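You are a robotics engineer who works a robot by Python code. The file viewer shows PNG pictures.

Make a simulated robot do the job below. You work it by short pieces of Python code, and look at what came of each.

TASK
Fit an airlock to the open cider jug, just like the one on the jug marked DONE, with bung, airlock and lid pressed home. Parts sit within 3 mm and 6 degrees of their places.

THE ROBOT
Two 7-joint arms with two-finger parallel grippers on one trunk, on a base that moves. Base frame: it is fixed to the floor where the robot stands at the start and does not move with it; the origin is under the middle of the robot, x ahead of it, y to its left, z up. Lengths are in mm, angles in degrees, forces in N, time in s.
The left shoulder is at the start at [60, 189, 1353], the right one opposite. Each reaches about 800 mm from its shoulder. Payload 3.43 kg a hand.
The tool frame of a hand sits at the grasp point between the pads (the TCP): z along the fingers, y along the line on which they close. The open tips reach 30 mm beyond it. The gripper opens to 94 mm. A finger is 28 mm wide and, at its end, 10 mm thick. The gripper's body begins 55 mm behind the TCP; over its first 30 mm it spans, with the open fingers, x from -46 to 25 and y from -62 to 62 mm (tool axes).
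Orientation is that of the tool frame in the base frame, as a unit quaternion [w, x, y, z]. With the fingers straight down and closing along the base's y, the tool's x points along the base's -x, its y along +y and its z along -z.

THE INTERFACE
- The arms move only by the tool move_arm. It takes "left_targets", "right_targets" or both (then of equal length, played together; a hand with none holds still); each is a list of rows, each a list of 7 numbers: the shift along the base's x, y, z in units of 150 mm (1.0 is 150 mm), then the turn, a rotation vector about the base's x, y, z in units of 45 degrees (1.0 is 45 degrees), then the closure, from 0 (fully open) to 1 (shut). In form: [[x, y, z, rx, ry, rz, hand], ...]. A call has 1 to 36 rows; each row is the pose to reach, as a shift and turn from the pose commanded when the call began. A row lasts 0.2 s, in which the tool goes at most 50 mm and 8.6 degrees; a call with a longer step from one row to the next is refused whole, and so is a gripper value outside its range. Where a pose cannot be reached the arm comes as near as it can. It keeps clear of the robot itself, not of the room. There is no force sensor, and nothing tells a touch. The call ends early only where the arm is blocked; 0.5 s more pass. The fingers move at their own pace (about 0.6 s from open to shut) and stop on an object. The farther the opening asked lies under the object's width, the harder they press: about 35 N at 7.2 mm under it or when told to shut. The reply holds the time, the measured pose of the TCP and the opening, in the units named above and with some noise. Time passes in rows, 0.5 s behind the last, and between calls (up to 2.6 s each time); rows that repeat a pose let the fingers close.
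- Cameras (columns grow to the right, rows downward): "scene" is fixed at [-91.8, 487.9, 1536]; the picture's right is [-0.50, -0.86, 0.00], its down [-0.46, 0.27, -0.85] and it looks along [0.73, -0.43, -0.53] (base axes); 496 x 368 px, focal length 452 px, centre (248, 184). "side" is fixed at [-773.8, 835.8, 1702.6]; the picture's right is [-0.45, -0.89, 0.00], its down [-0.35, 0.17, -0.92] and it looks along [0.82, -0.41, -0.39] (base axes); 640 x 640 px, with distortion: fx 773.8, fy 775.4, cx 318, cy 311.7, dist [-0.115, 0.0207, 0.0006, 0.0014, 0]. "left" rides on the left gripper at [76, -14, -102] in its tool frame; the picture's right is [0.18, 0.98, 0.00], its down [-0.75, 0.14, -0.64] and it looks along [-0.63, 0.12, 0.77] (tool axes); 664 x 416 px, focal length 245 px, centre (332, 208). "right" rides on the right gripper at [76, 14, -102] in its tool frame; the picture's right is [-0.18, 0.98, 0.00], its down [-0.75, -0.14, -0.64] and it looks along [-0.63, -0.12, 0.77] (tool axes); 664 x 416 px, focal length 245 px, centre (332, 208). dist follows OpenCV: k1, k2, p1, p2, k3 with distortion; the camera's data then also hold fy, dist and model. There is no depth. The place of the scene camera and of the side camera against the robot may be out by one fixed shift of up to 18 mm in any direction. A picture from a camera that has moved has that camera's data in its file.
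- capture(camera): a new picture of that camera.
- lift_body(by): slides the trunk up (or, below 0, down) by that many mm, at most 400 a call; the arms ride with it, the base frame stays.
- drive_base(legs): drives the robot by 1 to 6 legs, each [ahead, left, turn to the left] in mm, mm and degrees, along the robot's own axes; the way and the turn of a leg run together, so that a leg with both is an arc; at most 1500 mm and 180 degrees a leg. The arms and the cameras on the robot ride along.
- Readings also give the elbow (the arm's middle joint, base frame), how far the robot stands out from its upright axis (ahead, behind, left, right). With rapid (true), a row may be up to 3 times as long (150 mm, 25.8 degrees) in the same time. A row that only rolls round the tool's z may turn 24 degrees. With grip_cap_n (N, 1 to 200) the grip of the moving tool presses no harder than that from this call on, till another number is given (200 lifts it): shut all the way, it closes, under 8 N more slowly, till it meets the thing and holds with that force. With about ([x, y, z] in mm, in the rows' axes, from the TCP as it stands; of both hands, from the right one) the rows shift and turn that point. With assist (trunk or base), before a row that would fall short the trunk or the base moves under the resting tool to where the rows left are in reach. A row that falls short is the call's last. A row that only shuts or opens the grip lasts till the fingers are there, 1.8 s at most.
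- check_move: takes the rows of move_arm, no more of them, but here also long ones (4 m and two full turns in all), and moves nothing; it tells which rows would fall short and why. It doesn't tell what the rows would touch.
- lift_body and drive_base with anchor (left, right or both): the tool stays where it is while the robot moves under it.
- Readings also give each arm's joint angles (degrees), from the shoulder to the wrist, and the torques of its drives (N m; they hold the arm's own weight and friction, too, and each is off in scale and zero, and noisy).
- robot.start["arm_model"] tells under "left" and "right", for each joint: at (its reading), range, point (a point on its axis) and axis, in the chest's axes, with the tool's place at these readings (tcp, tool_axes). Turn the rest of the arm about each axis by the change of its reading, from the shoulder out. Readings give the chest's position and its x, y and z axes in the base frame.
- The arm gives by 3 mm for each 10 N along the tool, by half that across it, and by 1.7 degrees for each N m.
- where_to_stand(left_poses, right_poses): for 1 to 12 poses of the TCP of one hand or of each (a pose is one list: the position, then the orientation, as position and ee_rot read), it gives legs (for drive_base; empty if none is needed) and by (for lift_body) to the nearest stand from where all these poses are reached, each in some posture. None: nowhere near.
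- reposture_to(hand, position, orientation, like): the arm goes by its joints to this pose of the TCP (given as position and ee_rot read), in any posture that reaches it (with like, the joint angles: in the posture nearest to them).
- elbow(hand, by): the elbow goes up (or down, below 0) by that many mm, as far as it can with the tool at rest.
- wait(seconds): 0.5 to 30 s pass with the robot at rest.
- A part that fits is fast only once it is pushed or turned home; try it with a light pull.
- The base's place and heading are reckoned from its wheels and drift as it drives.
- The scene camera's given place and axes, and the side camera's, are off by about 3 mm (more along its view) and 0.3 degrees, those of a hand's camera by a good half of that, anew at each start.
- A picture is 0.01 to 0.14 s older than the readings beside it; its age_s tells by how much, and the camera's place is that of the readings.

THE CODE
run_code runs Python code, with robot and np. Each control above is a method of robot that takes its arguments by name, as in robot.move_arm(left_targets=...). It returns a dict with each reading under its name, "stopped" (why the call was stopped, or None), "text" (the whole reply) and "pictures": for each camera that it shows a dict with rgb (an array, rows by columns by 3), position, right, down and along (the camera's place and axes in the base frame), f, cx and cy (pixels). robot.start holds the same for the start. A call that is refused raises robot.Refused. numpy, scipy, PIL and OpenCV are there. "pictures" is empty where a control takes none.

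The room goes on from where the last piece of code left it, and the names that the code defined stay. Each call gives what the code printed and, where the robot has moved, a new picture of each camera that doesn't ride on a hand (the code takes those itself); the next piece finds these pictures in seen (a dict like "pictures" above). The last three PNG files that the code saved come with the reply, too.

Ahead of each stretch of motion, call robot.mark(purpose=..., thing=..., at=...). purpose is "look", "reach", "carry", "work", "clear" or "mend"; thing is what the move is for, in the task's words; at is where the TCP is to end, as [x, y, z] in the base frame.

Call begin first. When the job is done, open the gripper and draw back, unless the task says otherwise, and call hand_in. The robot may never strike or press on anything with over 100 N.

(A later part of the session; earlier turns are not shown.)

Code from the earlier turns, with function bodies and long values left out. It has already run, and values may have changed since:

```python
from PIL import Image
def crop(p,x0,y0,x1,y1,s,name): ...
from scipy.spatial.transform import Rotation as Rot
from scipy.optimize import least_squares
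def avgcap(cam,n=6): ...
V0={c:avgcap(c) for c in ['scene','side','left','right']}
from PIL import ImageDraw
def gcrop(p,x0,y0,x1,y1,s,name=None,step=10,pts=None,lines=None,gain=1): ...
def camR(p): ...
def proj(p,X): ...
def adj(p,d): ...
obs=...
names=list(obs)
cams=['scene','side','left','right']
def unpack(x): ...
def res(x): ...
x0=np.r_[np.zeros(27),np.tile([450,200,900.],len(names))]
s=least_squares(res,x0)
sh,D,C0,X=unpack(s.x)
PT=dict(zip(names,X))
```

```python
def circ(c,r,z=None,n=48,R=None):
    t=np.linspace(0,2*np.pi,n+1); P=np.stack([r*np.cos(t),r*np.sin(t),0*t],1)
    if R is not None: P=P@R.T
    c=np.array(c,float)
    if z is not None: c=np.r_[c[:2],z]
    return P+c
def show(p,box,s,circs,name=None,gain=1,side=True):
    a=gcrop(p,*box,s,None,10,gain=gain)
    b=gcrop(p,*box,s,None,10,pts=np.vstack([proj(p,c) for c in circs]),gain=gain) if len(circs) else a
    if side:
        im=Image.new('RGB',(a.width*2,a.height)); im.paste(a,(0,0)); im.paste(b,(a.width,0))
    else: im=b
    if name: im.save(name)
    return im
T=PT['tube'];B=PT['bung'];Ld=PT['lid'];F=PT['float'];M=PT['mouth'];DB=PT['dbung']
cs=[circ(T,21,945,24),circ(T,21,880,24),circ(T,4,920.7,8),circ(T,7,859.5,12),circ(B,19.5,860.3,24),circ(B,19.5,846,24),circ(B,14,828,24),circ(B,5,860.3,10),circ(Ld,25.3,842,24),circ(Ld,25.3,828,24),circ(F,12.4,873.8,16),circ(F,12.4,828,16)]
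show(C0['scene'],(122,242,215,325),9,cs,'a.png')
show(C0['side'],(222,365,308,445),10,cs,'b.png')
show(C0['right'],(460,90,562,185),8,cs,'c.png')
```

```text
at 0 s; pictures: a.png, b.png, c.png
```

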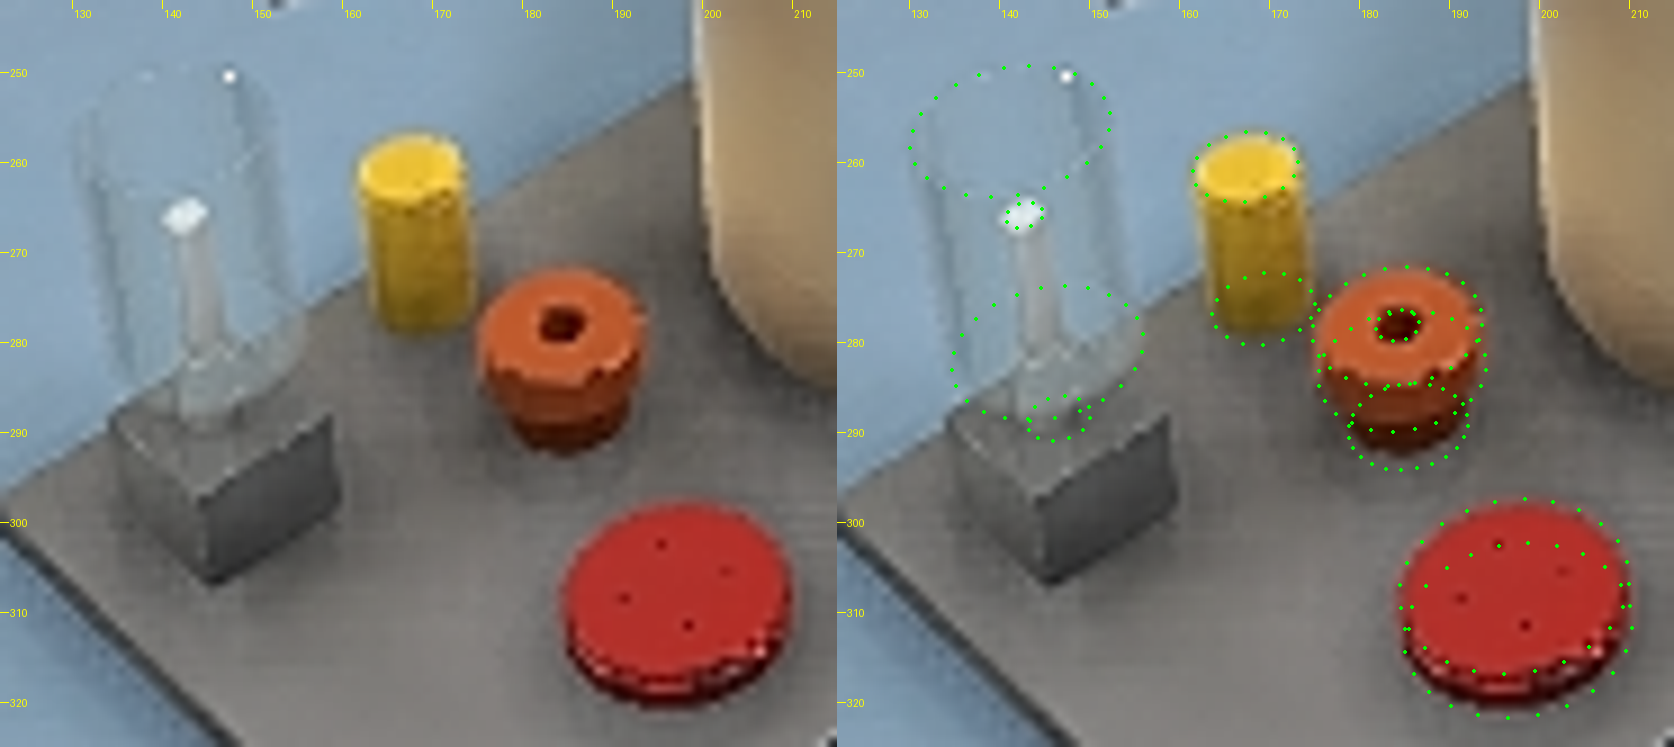

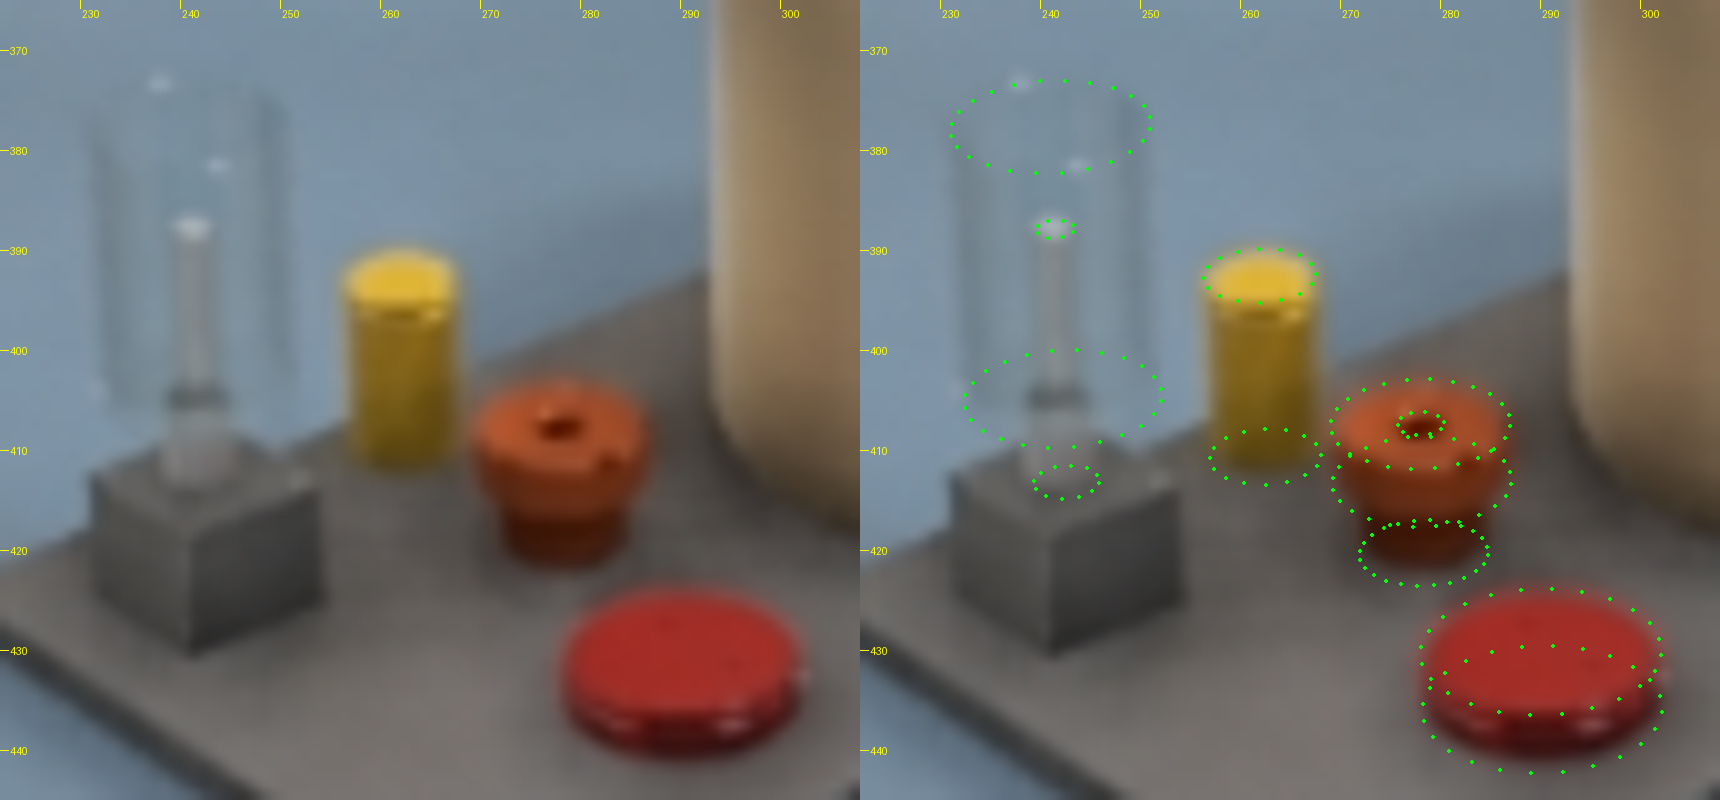

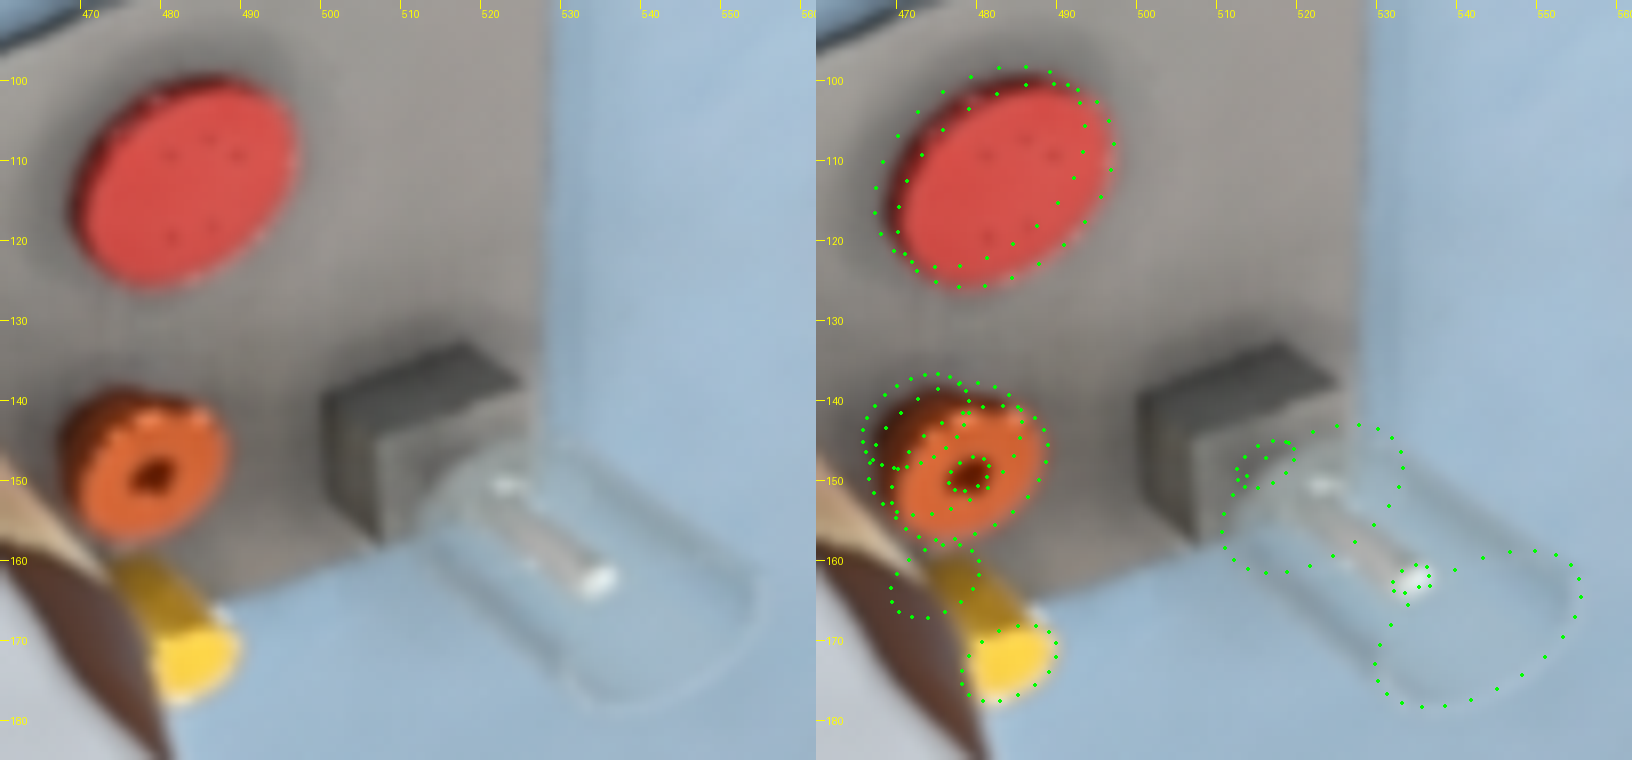

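```python
def q2R(q): return Rot.from_quat([q[1],q[2],q[3],q[0]]).as_matrix()
def R2q(R):
    q=Rot.from_matrix(R).as_quat(); return [q[3],q[0],q[1],q[2]]
def tri(views):
    f=lambda X: np.concatenate([proj(p,X)[0]-np.array(uv) for p,uv in views])
    s=least_squares(f,[500,200,1000.]); return s.x,s.fun
def onz(p,uv,z):
    s=least_squares(lambda X: proj(p,np.r_[X,z])[0]-np.array(uv),[550,200.]); return np.r_[s.x,z]
X1,e=tri([(C0['scene'],(303,26)),(C0['side'],(402,179))]);print('white shelf corner',X1,e, onz(C0['side'],(65,254),X1[2]), onz(C0['side'],(17,228),X1[2]))
prof=[(60,830),(60,900),(60,965),(50,1000),(20,1029),(20,1055),(14,1055)]
cs=[circ(M,r,z,36) for r,z in prof]
prof2=[(60,830),(60,965),(50,1000),(20,1029),(20,1055),(19,1069),(21,1089),(12,1092),(12,1135),(25,1147),(25,1158.8)]
cs+=[circ(DB,r,z,24) for r,z in prof2]
show(C0['scene'],(190,100,305,295),6,cs,'a.png')
pl=np.array(robot.start['left_position']);Rl=q2R(robot.start['left_ee_rot'])
def boxl(x0,x1,y0,y1,z0,z1):
    c=np.array([[x,y,z] for x in(x0,x1) for y in(y0,y1) for z in(z0,z1)],float)
    return [c[[i,j]] for i in range(8) for j in range(i+1,8) if bin(i^j).count('1')==1]
bx=boxl(-46,25,-62,62,-85,-55)+boxl(-14,14,47,57,0,30)+boxl(-14,14,-57,-47,0,30)+boxl(74,78,-16,-12,-104,-100)
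gcrop(C0['scene'],10,60,180,280,5,'b.png',lines=[proj(C0['scene'],pl+b@Rl.T) for b in bx],gain=1.5)
gcrop(C0['side'],180,160,300,340,6,'c.png',lines=[proj(C0['side'],pl+b@Rl.T) for b in bx],gain=1.5)
```

```text
white shelf corner [ 823.26 -202.84 1262.92] [-0.06  0.73  0.07 -0.77] [ 589.62  658.13 1262.92] [ 807.87  717.93 1262.92]
at 0 s; pictures: a.png, b.png, c.png
```

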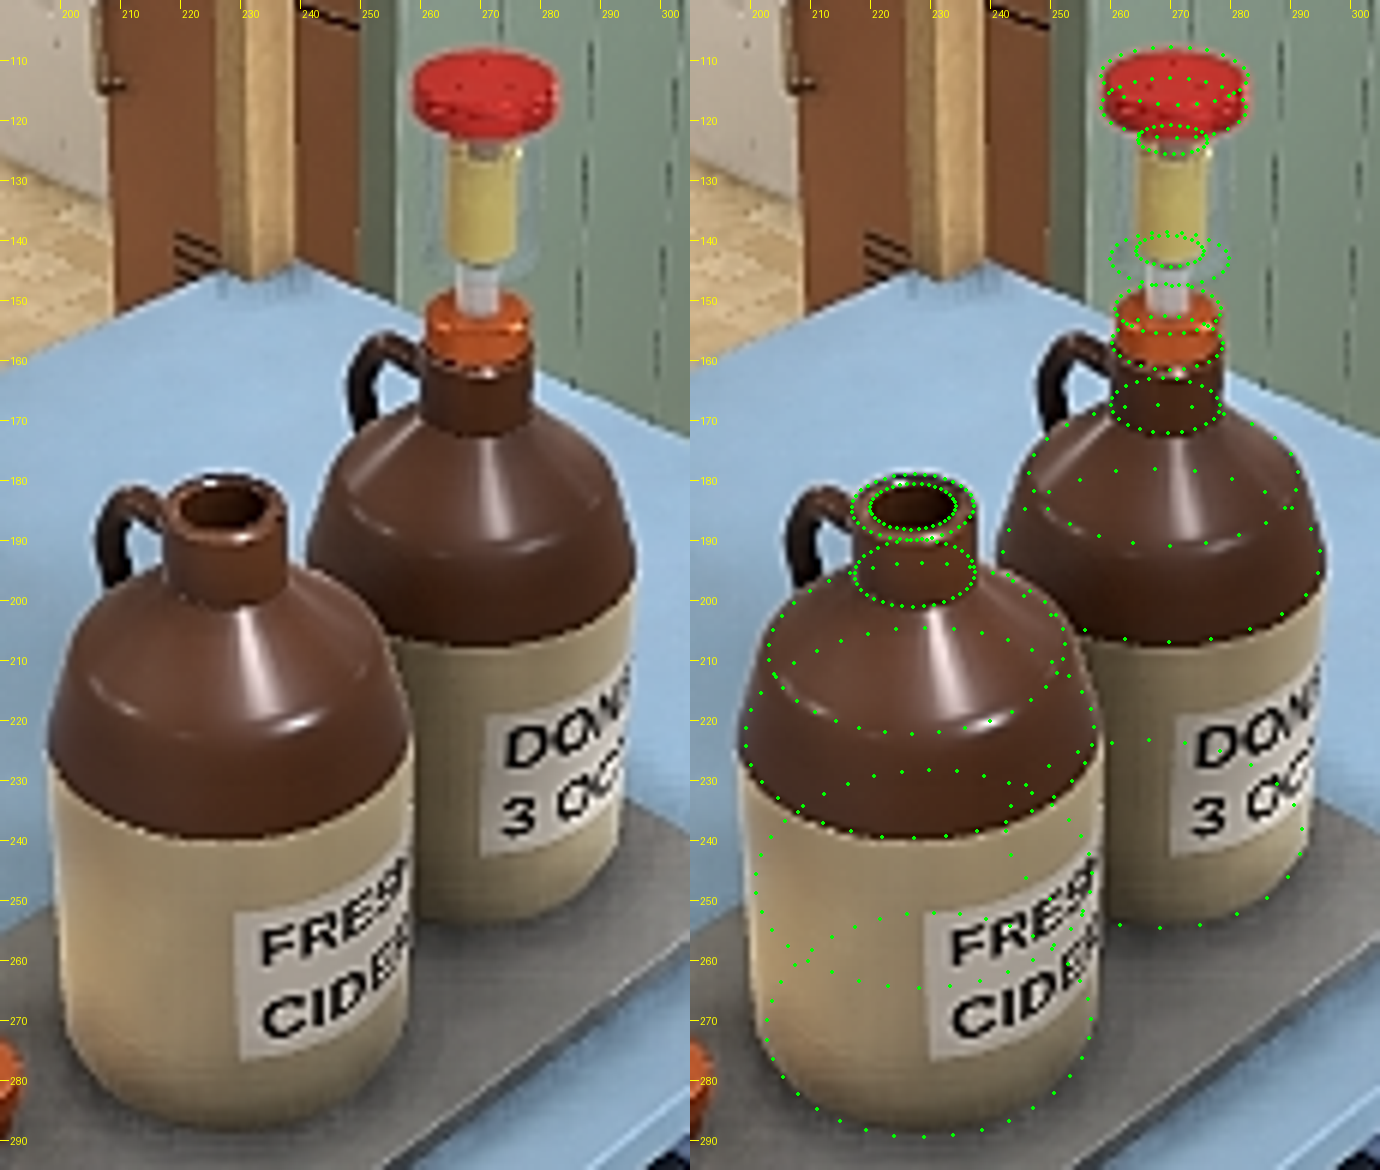

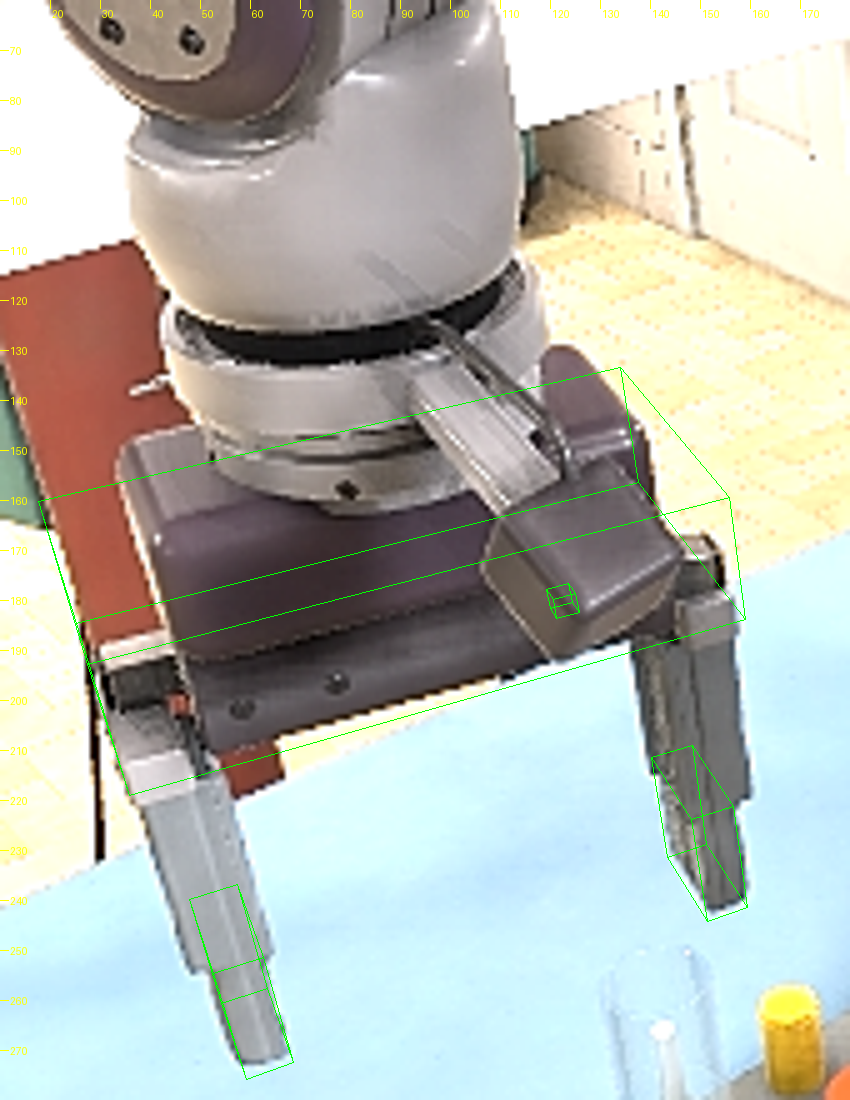

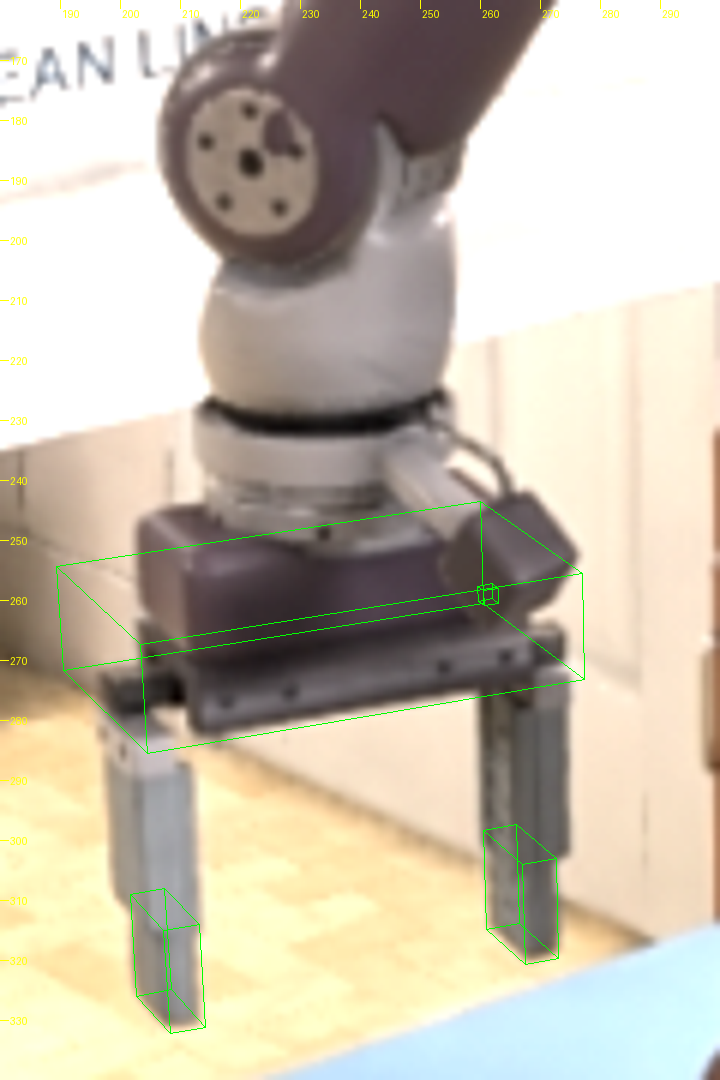

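```python
def boxpts(x0,x1,y0,y1,z0,z1,d=4):
    g=[np.linspace(a,b,max(2,int(np.ceil((b-a)/d))+1)) for a,b in((x0,x1),(y0,y1),(z0,z1))]
    P=np.stack(np.meshgrid(*g,indexing='ij'),-1).reshape(-1,3)
    m=(P[:,0]==x0)|(P[:,0]==x1)|(P[:,1]==y0)|(P[:,1]==y1)|(P[:,2]==z0)|(P[:,2]==z1)
    return P[m]
def grip_pts(w):
    f=[boxpts(-14,14,w/2,w/2+10,5,30),boxpts(-14,14,w/2,w/2+15,-55,5)]
    f+= [a*[1,-1,1] for a in f]
    hw=max(53,w/2+15)
    body=[boxpts(-46,25,-hw,hw,-110,-55,6)]
    t=np.linspace(0,2*np.pi,24); wr=np.array([[46*np.cos(a),46*np.sin(a),z] for a in t for z in range(-260,-105,12)])
    u=np.random.RandomState(0).randn(200,3);u/=np.linalg.norm(u,axis=1)[:,None]
    cam=np.vstack([np.array([84,-16,-113])+27*u,np.array([55,-10,-128])+15*u[:60]])
    return dict(fing=np.vstack(f),body=np.vstack(body),wrist=wr,cam=cam)
def dcyl(P,c,r,z0,z1):
    dr=np.hypot(P[:,0]-c[0],P[:,1]-c[1])-r; dz=np.maximum(z0-P[:,2],P[:,2]-z1)
    return np.where((dr>0)|(dz>0),np.hypot(np.maximum(dr,0),np.maximum(dz,0)),np.maximum(dr,dz))
def djug(P,c):
    ds=[dcyl(P,c,61.5,800,968)]
    for z in range(972,1032,4): ds.append(dcyl(P,c,np.interp(z,[965,1000,1030],[62,51,21]),800,z))
    ds.append(dcyl(P,c,20.5,800,1056)); ds.append(dcyl(P,np.array(c[:2])+38*np.array([.85,.5]),16,1000,1052))
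    return np.min(ds,0)
OB={'jug':lambda P:djug(P,M),'done':lambda P:np.minimum(djug(P,DB),dcyl(P,DB,25,1080,1160)),
 'cup':lambda P:dcyl(P,T,21.5,860,946),'blk':lambda P:dcyl(P,T,28,800,860),'bung':lambda P:dcyl(P,B,19.5,800,861),
 'float':lambda P:dcyl(P,F,12.5,800,874),'lid':lambda P:dcyl(P,Ld,25.5,800,842),
 'shelf':lambda P:np.hypot(np.maximum(0,-((P[:,0]-823)*.965+(P[:,1]+203)*.262)),np.maximum(0,np.abs(P[:,2]-1255)-12))}
R0=np.diag([-1.,1,-1])
def ori(yaw,pitch=0,roll=0):
    # pitch>0: the hand leans to the camera's side (toward the robot at yaw 0)
    return Rot.from_euler('z',yaw,degrees=True).as_matrix()@Rot.from_euler('y',-pitch,degrees=True).as_matrix()@R0
def clear(tcp,R,w,skip=(),G=None):
    G=G or grip_pts(w); out=[]
    for g,P in G.items():
        W=tcp+P@R.T
        for o,f in OB.items():
            if o not in skip: out.append((round(float(f(W).min()),1),g,o))
    return sorted(out)
G=grip_pts(54)
for pitch in [-30,-20,-10,0,10,20,30,40,50]:
    row=[]
    for yaw in range(-180,180,15):
        R=ori(yaw,pitch); tip=np.r_[B[:2],849]; tcp=tip-30*R[:,2]
        c=clear(tcp,R,54,('bung',),G)[0]; row.append((c[0],yaw,c[1],c[2]))
    print(pitch,sorted(row)[::-1][:5])
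```

```text
-30 [(6.5, 165, 'body', 'cup'), (-1.1, -180, 'body', 'jug'), (-1.3, 150, 'body', 'cup'), (-2.6, 15, 'body', 'cup'), (-3.2, 0, 'body', 'jug')]
-20 [(1.3, 165, 'body', 'jug'), (-1.3, 150, 'body', 'cup'), (-2.6, 15, 'body', 'cup'), (-5.4, -180, 'body', 'jug'), (-6.0, 0, 'body', 'jug')]
-10 [(-1.2, 150, 'body', 'cup'), (-6.0, 0, 'body', 'jug'), (-6.0, -180, 'body', 'jug'), (-6.3, 165, 'body', 'jug'), (-6.8, 15, 'body', 'jug')]
0 [(0.0, -90, 'fing', 'float'), (-1.9, -75, 'body', 'jug'), (-3.5, -105, 'body', 'jug'), (-6.0, 0, 'body', 'jug'), (-6.0, -180, 'body', 'jug')]
10 [(1.7, -75, 'fing', 'float'), (0.5, -120, 'body', 'jug'), (-0.4, -90, 'fing', 'float'), (-0.6, -105, 'fing', 'float'), (-1.5, -60, 'body', 'cup')]
20 [(-3.4, -30, 'body', 'jug'), (-3.4, -105, 'fing', 'float'), (-4.0, -90, 'body', 'cup'), (-6.0, 0, 'body', 'jug'), (-6.0, -180, 'body', 'jug')]
30 [(-0.4, -15, 'body', 'jug'), (-1.3, -30, 'body', 'cup'), (-2.6, -165, 'body', 'cup'), (-5.7, 0, 'body', 'jug'), (-6.0, -180, 'body', 'jug')]
40 [(5.8, -15, 'body', 'cup'), (-1.3, -30, 'body', 'cup'), (-1.7, 0, 'body', 'jug'), (-2.6, -165, 'body', 'cup'), (-3.7, -180, 'body', 'jug')]
50 [(9.0, -15, 'fing', 'jug'), (6.1, 0, 'body', 'jug'), (0.7, -180, 'fing', 'float'), (-0.1, -30, 'body', 'cup'), (-2.2, -165, 'body', 'cup')]
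at 0 s; pictures: none, as the robot has not moved
```

```python
from scipy.interpolate import CubicSpline, PchipInterpolator
cmd=dict(p=np.array(robot.start['left_position'],float),R=ori(0),c=0.0)
print(np.degrees(Rot.from_matrix(q2R(robot.start['left_ee_rot'])@ori(0).T).as_rotvec()))
LOG=[]
def cl(w): return float(np.clip(1-w/94.,0,1))
def plan(wps,vmax=36,wmax=7.0,minrows=2,ease=True):
    # wps: list of (p,R,closure); smooth path from the commanded pose
    P=np.array([cmd['p']]+[w[0] for w in wps],float)
    RV=np.array([np.zeros(3)]+[Rot.from_matrix(w[1]@cmd['R'].T).as_rotvec() for w in wps])
    Cc=np.array([cmd['c']]+[w[2] for w in wps])
    d=np.maximum(np.linalg.norm(np.diff(P,axis=0),axis=1)/vmax,np.degrees(np.linalg.norm(np.diff(RV,axis=0),axis=1))/wmax)
    s=np.r_[0,np.cumsum(np.maximum(d,1e-3))]
    f=PchipInterpolator(s,np.c_[P,RV,Cc])
    ss=np.linspace(0,s[-1],400); Y=f(ss)
    dd=np.maximum(np.linalg.norm(np.diff(Y[:,:3],axis=0),axis=1)/vmax,np.degrees(np.linalg.norm(np.diff(Y[:,3:6],axis=0),axis=1))/wmax)+1e-9
    a=np.r_[0,np.cumsum(dd)]
    n=max(minrows,int(np.ceil(a[-1]+(1.5 if ease else 0))))
    w=np.ones(n)
    if ease and n>=4: w[0]=w[-1]=0.35; w[1]=w[-2]=0.85
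    t=np.cumsum(w)/w.sum()*a[-1]
    Y=f(np.interp(t,a,ss))
    return [[*((y[:3]-cmd['p'])/150),*(np.degrees(y[3:6])/45),float(np.clip(y[6],0,1))] for y in Y]
def rowpose(r): return cmd['p']+150*np.array(r[:3]), Rot.from_rotvec(np.radians(45*np.array(r[3:6]))).as_matrix()@cmd['R']
def pathclear(rows,skip=()):
    out=[]
    for r in rows:
        p,R=rowpose(r); c=clear(p,R,94*(1-r[6]),skip)[0]; out.append((c,p.round().tolist()))
    return sorted(out)[:2]
last=robot.start
def report(o):
    global last; last=o
    p=np.array(o['left_position']);R=q2R(o['left_ee_rot'])
    print('t',o['time_s'],'stopped',o['stopped'],'pos',p,'err',p-cmd['p'],'rot err',np.degrees(Rot.from_matrix(R@cmd['R'].T).as_rotvec()),'w',o['left_gripper_width'])
    print(' joints',o['left_joint angles'],'tq',o['left_joint torques'],'chest',o['chest position'],'base',o['robot x, y, heading'])
def run(rows,**k):
    rows=[[float(v) for v in r] for r in rows]
    o=robot.move_arm(left_targets=rows,**k)
    p,R=rowpose(rows[-1]); cmd.update(p=p,R=R,c=rows[-1][6]); report(o); LOG.append(o)
    if o['stopped']: print(o['text'])
    return o
W1=(np.array([520,315,1090.]),ori(-68),cl(52))
rows=plan([W1]); print(len(rows),pathclear(rows))
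print(robot.check_move(left_targets=[[float(v) for v in r] for r in rows])['text'])
for w in [46,50]:
  G=grip_pts(w)
  for yaw in [-80,-85,-90,-95,-100]:
    for pitch,dx in [(0,5),(4,3),(7,0),(7,3),(10,0)]:
        R=ori(yaw,pitch); tip=np.r_[B[:2],850]+dx*ori(yaw)[:,0]; tcp=tip-30*R[:,2]
        print(w,yaw,pitch,dx,clear(tcp,R,w,('bung',),G)[:3])
```

```text
[-0.11  0.   -0.11]
12 [((107.6, 'body', 'shelf'), [520.0, 315.0, 1090.0]), ((109.4, 'body', 'shelf'), [514.0, 319.0, 1094.0])]
every row is in reach
46 -80 0 5 [(4.9, 'body', 'jug'), (5.5, 'fing', 'float'), (12.3, 'fing', 'lid')]
46 -80 4 3 [(5.4, 'fing', 'float'), (8.9, 'body', 'jug'), (11.7, 'fing', 'lid')]
46 -80 7 0 [(5.3, 'fing', 'float'), (10.6, 'body', 'jug'), (11.3, 'fing', 'lid')]
46 -80 7 3 [(5.4, 'fing', 'float'), (11.3, 'fing', 'lid'), (12.8, 'body', 'cup')]
46 -80 10 0 [(5.4, 'fing', 'float'), (10.7, 'body', 'cup'), (10.9, 'fing', 'lid')]
46 -85 0 5 [(4.8, 'fing', 'float'), (5.8, 'body', 'jug'), (13.2, 'fing', 'lid')]
46 -85 4 3 [(4.7, 'fing', 'float'), (9.9, 'body', 'jug'), (12.9, 'fing', 'lid')]
46 -85 7 0 [(4.7, 'fing', 'float'), (11.5, 'body', 'jug'), (12.4, 'fing', 'lid')]
46 -85 7 3 [(4.8, 'fing', 'float'), (12.6, 'fing', 'lid'), (14.5, 'body', 'jug')]
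46 -85 10 0 [(4.7, 'fing', 'float'), (12.0, 'fing', 'lid'), (12.5, 'body', 'cup')]
46 -90 0 5 [(3.7, 'fing', 'float'), (6.0, 'body', 'jug'), (13.6, 'fing', 'lid')]
46 -90 4 3 [(3.6, 'fing', 'float'), (10.1, 'body', 'jug'), (13.6, 'fing', 'lid')]
46 -90 7 0 [(3.7, 'fing', 'float'), (11.7, 'body', 'jug'), (13.1, 'cam', 'cup')]
46 -90 7 3 [(3.6, 'fing', 'float'), (13.5, 'fing', 'lid'), (14.2, 'cam', 'cup')]
46 -90 10 0 [(3.6, 'fing', 'float'), (10.0, 'cam', 'cup'), (13.1, 'fing', 'lid')]
46 -95 0 5 [(2.3, 'fing', 'float'), (5.3, 'body', 'jug'), (13.7, 'fing', 'lid')]
46 -95 4 3 [(2.1, 'fing', 'float'), (9.3, 'body', 'jug'), (13.9, 'fing', 'lid')]
46 -95 7 0 [(2.3, 'fing', 'float'), (10.0, 'cam', 'cup'), (11.0, 'body', 'jug')]
46 -95 7 3 [(2.1, 'fing', 'float'), (11.1, 'cam', 'cup'), (13.9, 'fing', 'lid')]
46 -95 10 0 [(2.1, 'fing', 'float'), (9.0, 'cam', 'cup'), (13.7, 'fing', 'lid')]
46 -100 0 5 [(1.5, 'fing', 'float'), (3.8, 'body', 'jug'), (13.3, 'fing', 'lid')]
46 -100 4 3 [(1.2, 'fing', 'float'), (7.9, 'body', 'jug'), (13.7, 'fing', 'lid')]
46 -100 7 0 [(1.9, 'fing', 'float'), (9.3, 'cam', 'cup'), (9.5, 'body', 'jug')]
46 -100 7 3 [(0.8, 'fing', 'float'), (9.6, 'cam', 'cup'), (12.5, 'body', 'jug')]
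46 -100 10 0 [(1.4, 'fing', 'float'), (6.2, 'cam', 'cup'), (14.0, 'fing', 'lid')]
50 -80 0 5 [(3.6, 'fing', 'float'), (4.9, 'body', 'jug'), (10.9, 'fing', 'lid')]
50 -80 4 3 [(3.5, 'fing', 'float'), (8.9, 'body', 'jug'), (10.2, 'fing', 'lid')]
50 -80 7 0 [(3.3, 'fing', 'float'), (9.7, 'fing', 'lid'), (10.6, 'body', 'jug')]
50 -80 7 3 [(3.5, 'fing', 'float'), (9.7, 'fing', 'lid'), (12.8, 'body', 'cup')]
50 -80 10 0 [(3.4, 'fing', 'float'), (9.2, 'fing', 'lid'), (10.7, 'body', 'cup')]
50 -85 0 5 [(2.9, 'fing', 'float'), (5.8, 'body', 'jug'), (11.6, 'fing', 'lid')]
50 -85 4 3 [(2.7, 'fing', 'float'), (9.9, 'body', 'jug'), (11.3, 'fing', 'lid')]
50 -85 7 0 [(2.7, 'fing', 'float'), (10.7, 'fing', 'lid'), (11.5, 'body', 'jug')]
50 -85 7 3 [(2.8, 'fing', 'float'), (10.9, 'fing', 'lid'), (14.5, 'body', 'jug')]
50 -85 10 0 [(2.7, 'fing', 'float'), (10.3, 'fing', 'lid'), (12.5, 'body', 'cup')]
50 -90 0 5 [(1.9, 'fing', 'float'), (6.0, 'body', 'jug'), (12.1, 'fing', 'lid')]
50 -90 4 3 [(1.6, 'fing', 'float'), (10.1, 'body', 'jug'), (12.0, 'fing', 'lid')]
50 -90 7 0 [(1.7, 'fing', 'float'), (11.6, 'fing', 'lid'), (11.7, 'body', 'jug')]
50 -90 7 3 [(1.7, 'fing', 'float'), (11.9, 'fing', 'lid'), (14.2, 'cam', 'cup')]
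50 -90 10 0 [(1.6, 'fing', 'float'), (10.0, 'cam', 'cup'), (11.4, 'fing', 'lid')]
50 -95 0 5 [(1.0, 'fing', 'float'), (5.3, 'body', 'jug'), (12.1, 'fing', 'lid')]
50 -95 4 3 [(0.1, 'fing', 'float'), (9.3, 'body', 'jug'), (12.3, 'fing', 'lid')]
50 -95 7 0 [(0.3, 'fing', 'float'), (10.0, 'cam', 'cup'), (11.0, 'body', 'jug')]
50 -95 7 3 [(0.1, 'fing', 'float'), (11.1, 'cam', 'cup'), (12.4, 'fing', 'lid')]
50 -95 10 0 [(0.2, 'fing', 'float'), (9.0, 'cam', 'cup'), (12.1, 'fing', 'lid')]
50 -100 0 5 [(1.0, 'fing', 'float'), (3.8, 'body', 'jug'), (11.8, 'fing', 'lid')]
50 -100 4 3 [(-0.0, 'fing', 'float'), (7.9, 'body', 'jug'), (12.3, 'fing', 'lid')]
50 -100 7 0 [(0.2, 'fing', 'float'), (9.3, 'cam', 'cup'), (9.5, 'body', 'jug')]
50 -100 7 3 [(-0.9, 'fing', 'float'), (9.6, 'cam', 'cup'), (12.5, 'body', 'jug')]
50 -100 10 0 [(-0.4, 'fing', 'float'), (6.2, 'cam', 'cup'), (12.4, 'fing', 'lid')]
at 0 s; pictures: scene, side
```

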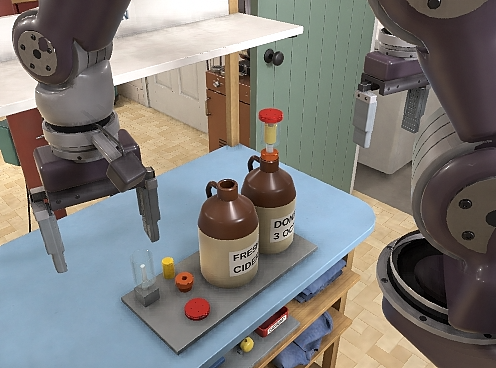

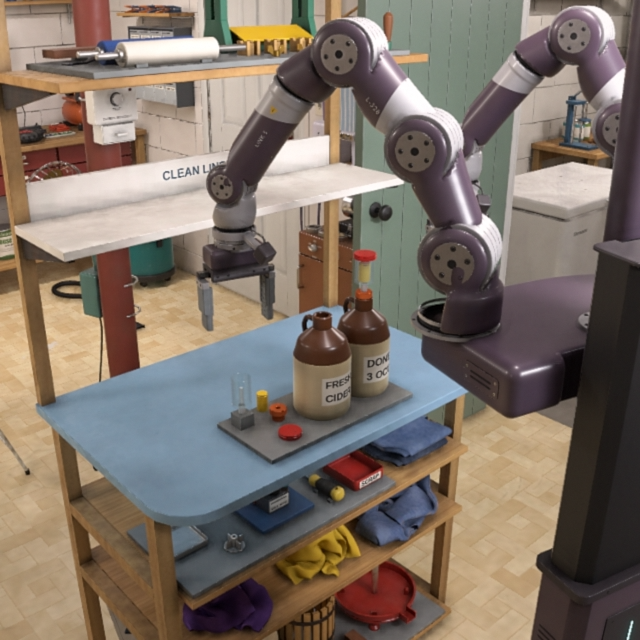

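```python
RB=ori(-82,6)
def relrow(p,R,c): return [float(v) for v in [*((np.array(p)-cmd['p'])/150),*(np.degrees(Rot.from_matrix(R@cmd['R'].T).as_rotvec())/45),c]]
W1=(np.array([535,315,1080.]),ori(-64,4),cl(75))
test=[relrow(*W1),relrow([566,262,990],RB,.5),relrow([566,262,879],RB,.5),relrow([566,262,1130],RB,.5),relrow([570,152,1130],RB,.5),relrow([570,152,1075],RB,.5),relrow([579,335,940],ori(-60),.5),relrow([570,149,1230],ori(-60),.5),relrow([497,261,860],ori(-60),.5),relrow([621,272,890],ori(-60),.5)]
print(robot.check_move(left_targets=test)['text'])
rows=plan([W1]); print(len(rows),pathclear(rows))
robot.mark(purpose='reach',thing='bung',at=[567,261,879])
o=run(rows)
VL=[(robot.start,V0['left'])]
def look(o=None,name='a.png',s=2):
    p=robot.capture(camera='left')['pictures']['left']; VL.append((last,p))
    if name: gcrop(p,0,0,664,300,s,name,50)
    return p
p=look()
```

```text
left hand would fall short: row 8, 10 (row 8: joint 6 at its end (1 is at the shoulder); short by 39.0 mm and 0.0 degrees; no clear posture reaches the last pose from here; it does with the base 100.0 mm ahead and 0.0 to the left; it does with the tool turned by [15.0, -26.0, 0.0] degrees about the base axes; with assist the robot looks for a place from which the rows are in reach)
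11 [((96.9, 'body', 'shelf'), [535.0, 315.0, 1080.0]), ((98.9, 'body', 'shelf'), [527.0, 319.0, 1085.0])]
t 3.6 stopped None pos [ 532.4  315.1 1083.5] err [-2.6  0.1  3.5] rot err [0.14 0.13 0.24] w 74.8
 joints [16.5, 56.6, 6.6, 78.6, 6.3, 37.5, -85.3] tq [1.22, -16.54, -9.99, -2.12, 0.14, 0.09, -0.01] chest [2.6, 1.6, 1351.6] base [-0.2, 0.5, -0.1]
at 4 s; pictures: scene, side, a.png
```

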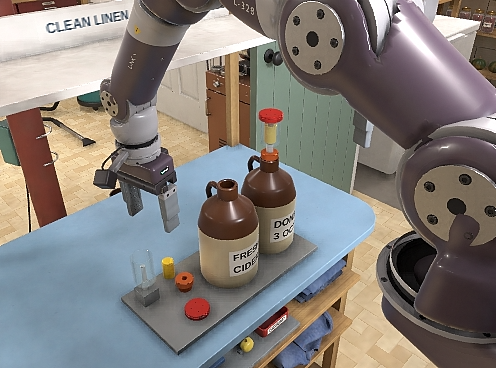

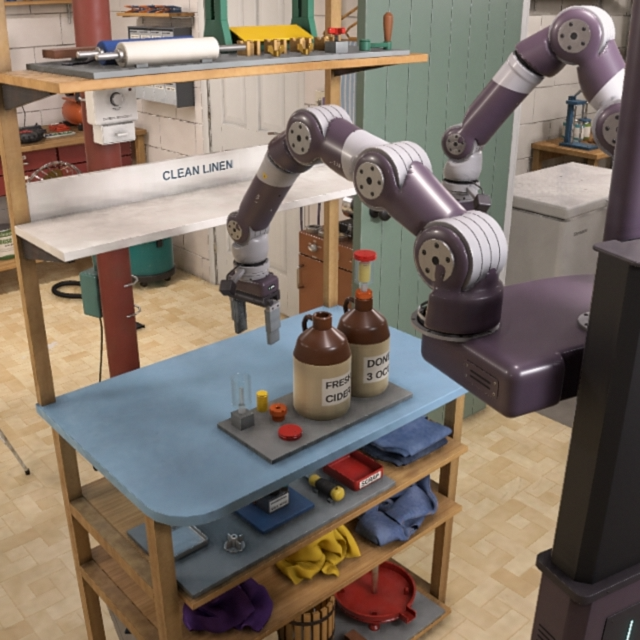

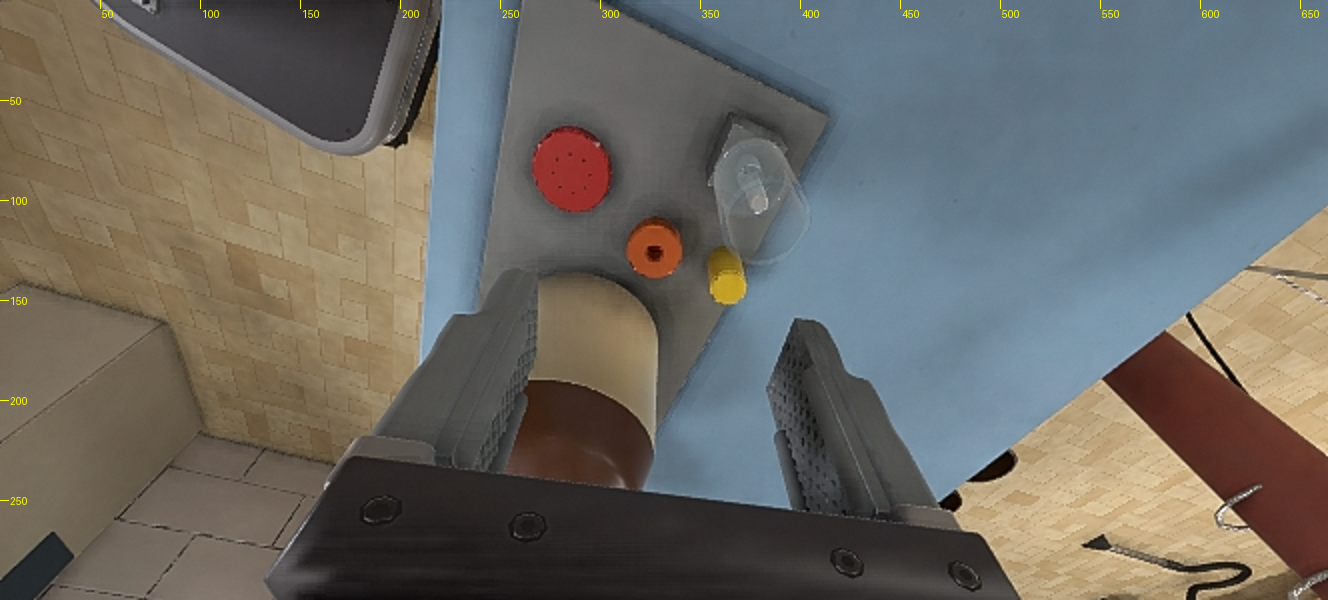

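```python
for z in [100,200,300,400]:
    print(z,[onz(p,uv,z).round() for uv in [(50,3),(150,70),(175,77),(195,70),(218,5)]])
print('table edge',[onz(p,uv,822).round() for uv in [(220,5),(213,120),(210,170)]])
print(last['stands out'])
def pose(pp,R): return [float(v) for v in list(pp)+list(R2q(R))]
poses=[pose([566,262,879],RB),pose([570,152,1130],RB),pose([570,152,1070],RB),pose([579,335,935],ori(-60)),pose([579,335,1020],ori(-60)),pose([570,149,1240],ori(-60)),pose([497,261,860],ori(-60)),pose([621,272,890],ori(-60)),pose([621,272,1240],ori(-60))]
print(robot.where_to_stand(left_poses=poses))
gcrop(seen['scene'],85,120,200,240,8,'a.png',gain=1.4)
gcrop(seen['side'],205,240,300,350,9,'b.png',gain=1.4)
gcrop(p,255,45,415,160,8,'c.png')
```

```text
100 [array([-257., -263.,  100.]), array([  57., -285.,  100.]), array([ 144., -252.,  100.]), array([ 202., -176.,  100.]), array([208.,  78., 100.])]
200 [array([-189., -203.,  200.]), array([  97., -223.,  200.]), array([ 176., -193.,  200.]), array([ 228., -124.,  200.]), array([234., 107., 200.])]
300 [array([-120., -143.,  300.]), array([ 136., -161.,  300.]), array([ 207., -134.,  300.]), array([255., -73., 300.]), array([259., 135., 300.])]
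400 [array([-51., -83., 400.]), array([176., -99., 400.]), array([239., -76., 400.]), array([281., -21., 400.]), array([285., 163., 400.])]
table edge [array([395., 284., 822.]), array([432., 144., 822.]), array([458.,  48., 822.])]
[587.0, 230.0, 411.0, 277.0]
{'stopped': None, 'text': 'legs: [[150.0, 75.0, 0.0]]\nby: 0.0', 'legs': [[150.0, 75.0, 0.0]], 'by': 0.0, 'pictures': {}}
at 4 s; pictures: scene, side, a.png, b.png, c.png
```

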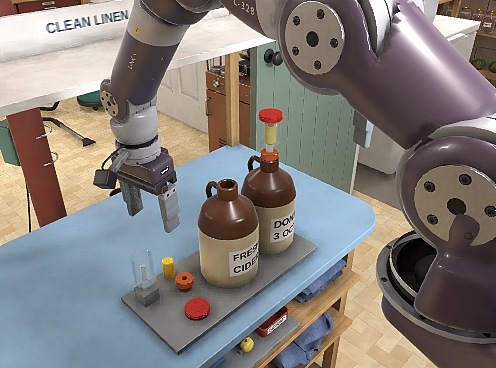

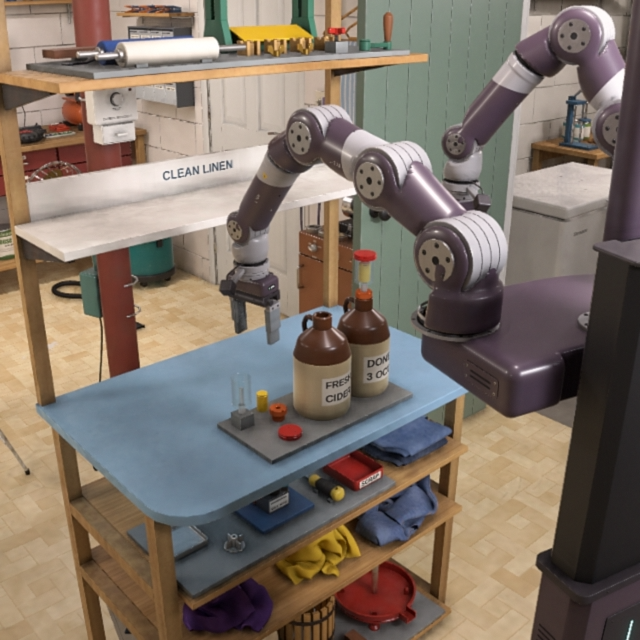

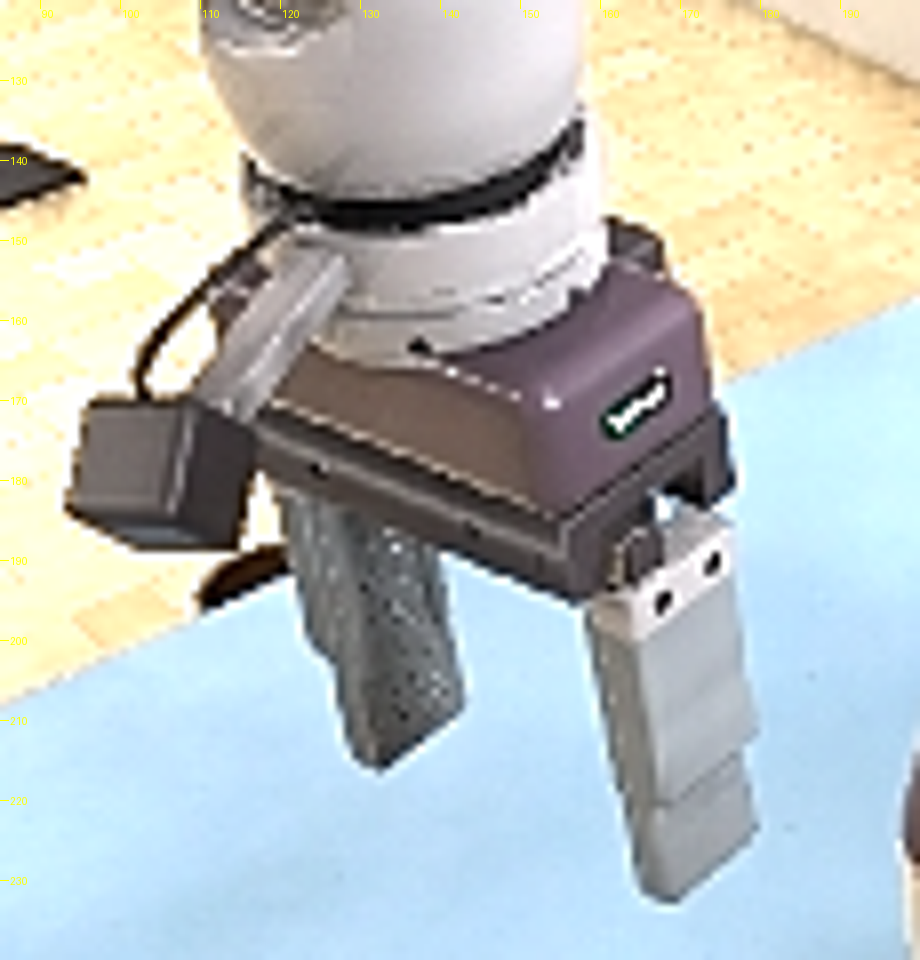

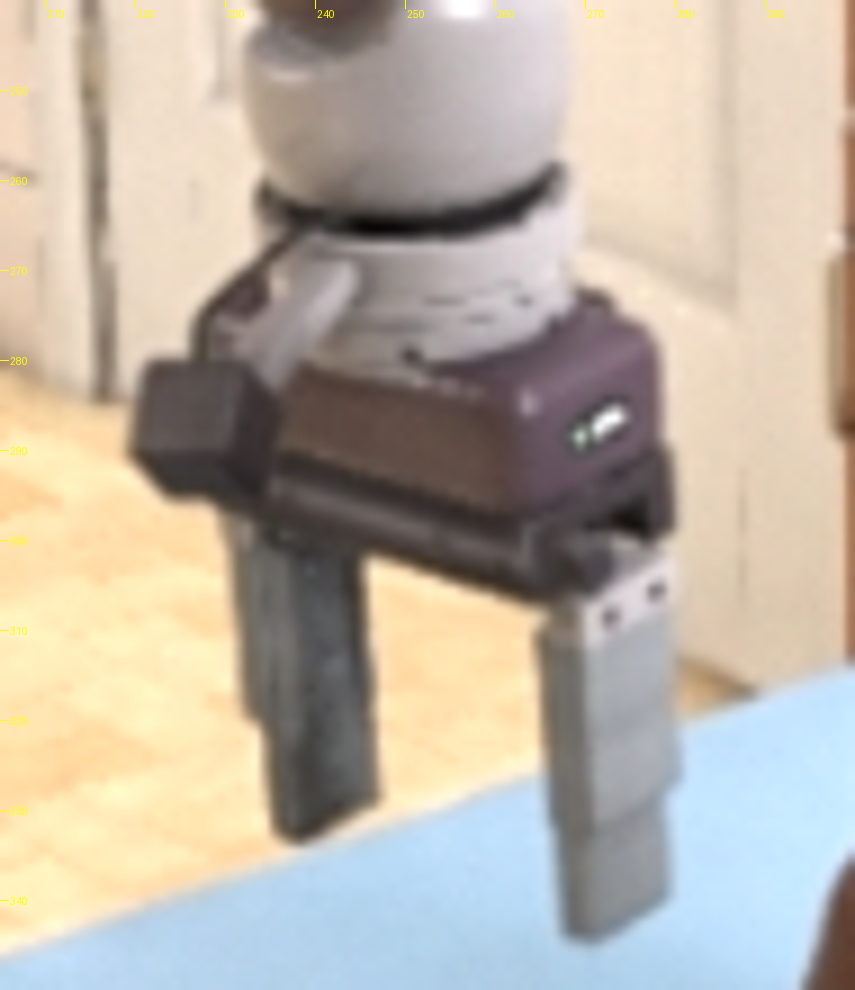

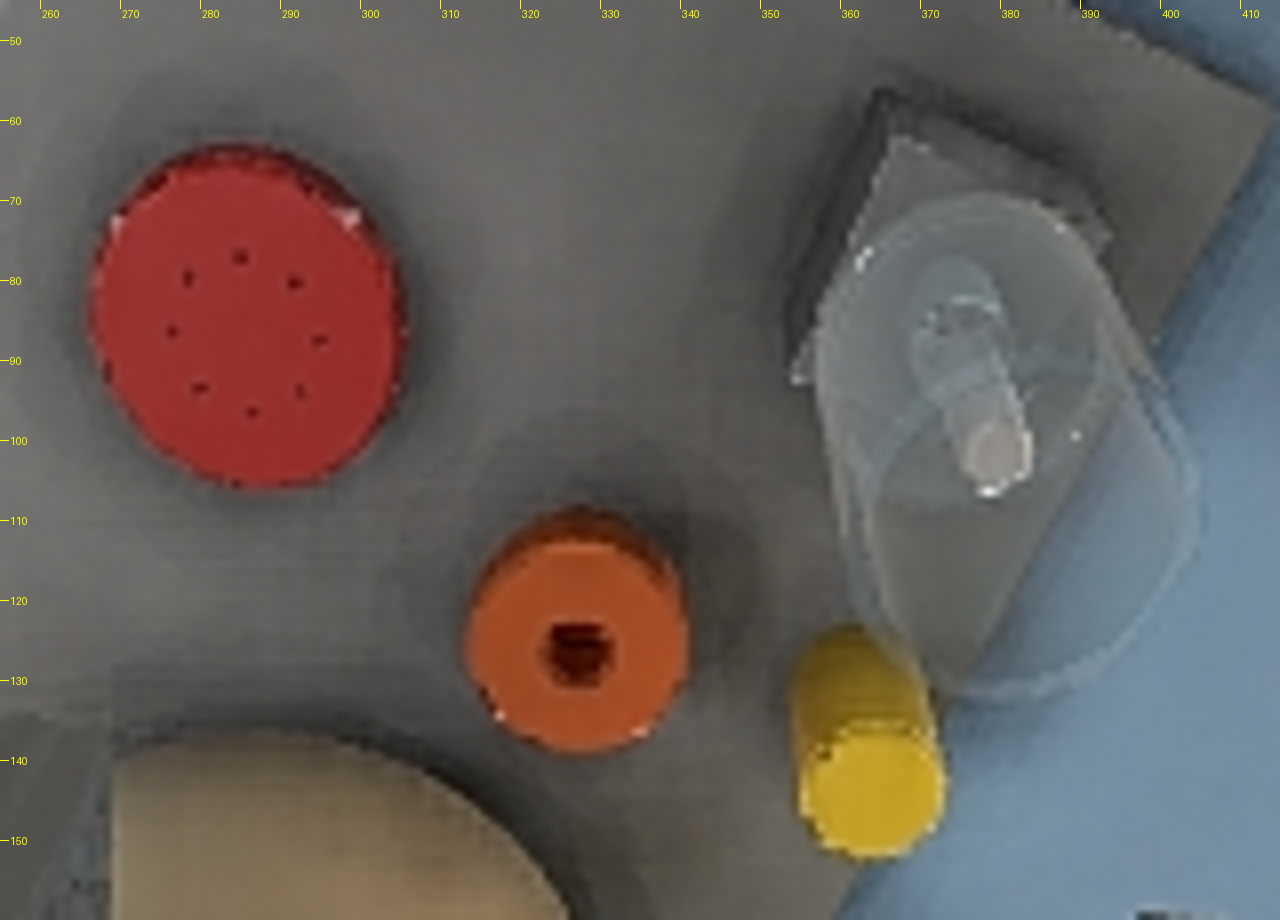

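```python
robot.mark(purpose='reach',thing='bung',at=[567,261,879])
o=robot.drive_base(legs=[[90,0,0]],anchor='left')
print(o['text'])
cmd['p']=np.array(o['left_position']); report(o)
p=look()
r=robot.capture(camera='right')['pictures']['right']; gcrop(r,0,0,664,300,2,'b.png',50)
```

```text
time_s: 6.0
left_position: [534.2, 314.8, 1082.6]
left_ee_rot: [0.028, 0.527, 0.849, -0.018]
left_gripper_width: 74.8
left_joint angles: [20.2, 42.5, 15.6, 98.8, 10.1, 22.9, -93.3]
left_joint torques: [0.86, -13.57, -8.87, -1.52, -0.06, 0.11, 0.03]
left_elbow: [396.0, 278.6, 1523.9]
right_position: [442.0, -23.6, 1241.2]
right_ee_rot: [-0.002, 0.0, 1.0, -0.001]
right_gripper_width: 93.7
right_joint angles: [-30.0, 18.5, 2.3, 121.6, -0.1, 37.6, 30.0]
right_joint torques: [-0.66, -13.04, -9.02, -2.77, 0.02, -0.13, 0.12]
right_elbow: [271.9, -120.5, 1638.6]
trunk travel left (down, up): [-925.0, 65.0]
robot x, y, heading: [92.1, 1.7, 0.0]
stands out: [497.0, 230.0, 411.0, 277.0]
chest position: [95.0, 0.4, 1351.8]
chest axes: [[1.0, 0.0002, -0.0027], [-0.0002, 1.0, -0.0009], [0.0027, 0.0009, 1.0]]
t 6.0 stopped None pos [ 534.2  314.8 1082.6] err [0. 0. 0.] rot err [0.14 0.14 0.34] w 74.8
 joints [20.2, 42.5, 15.6, 98.8, 10.1, 22.9, -93.3] tq [0.86, -13.57, -8.87, -1.52, -0.06, 0.11, 0.03] chest [95.0, 0.4, 1351.8] base [92.1, 1.7, 0.0]
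at 6 s; pictures: scene, side, a.png, b.png
```

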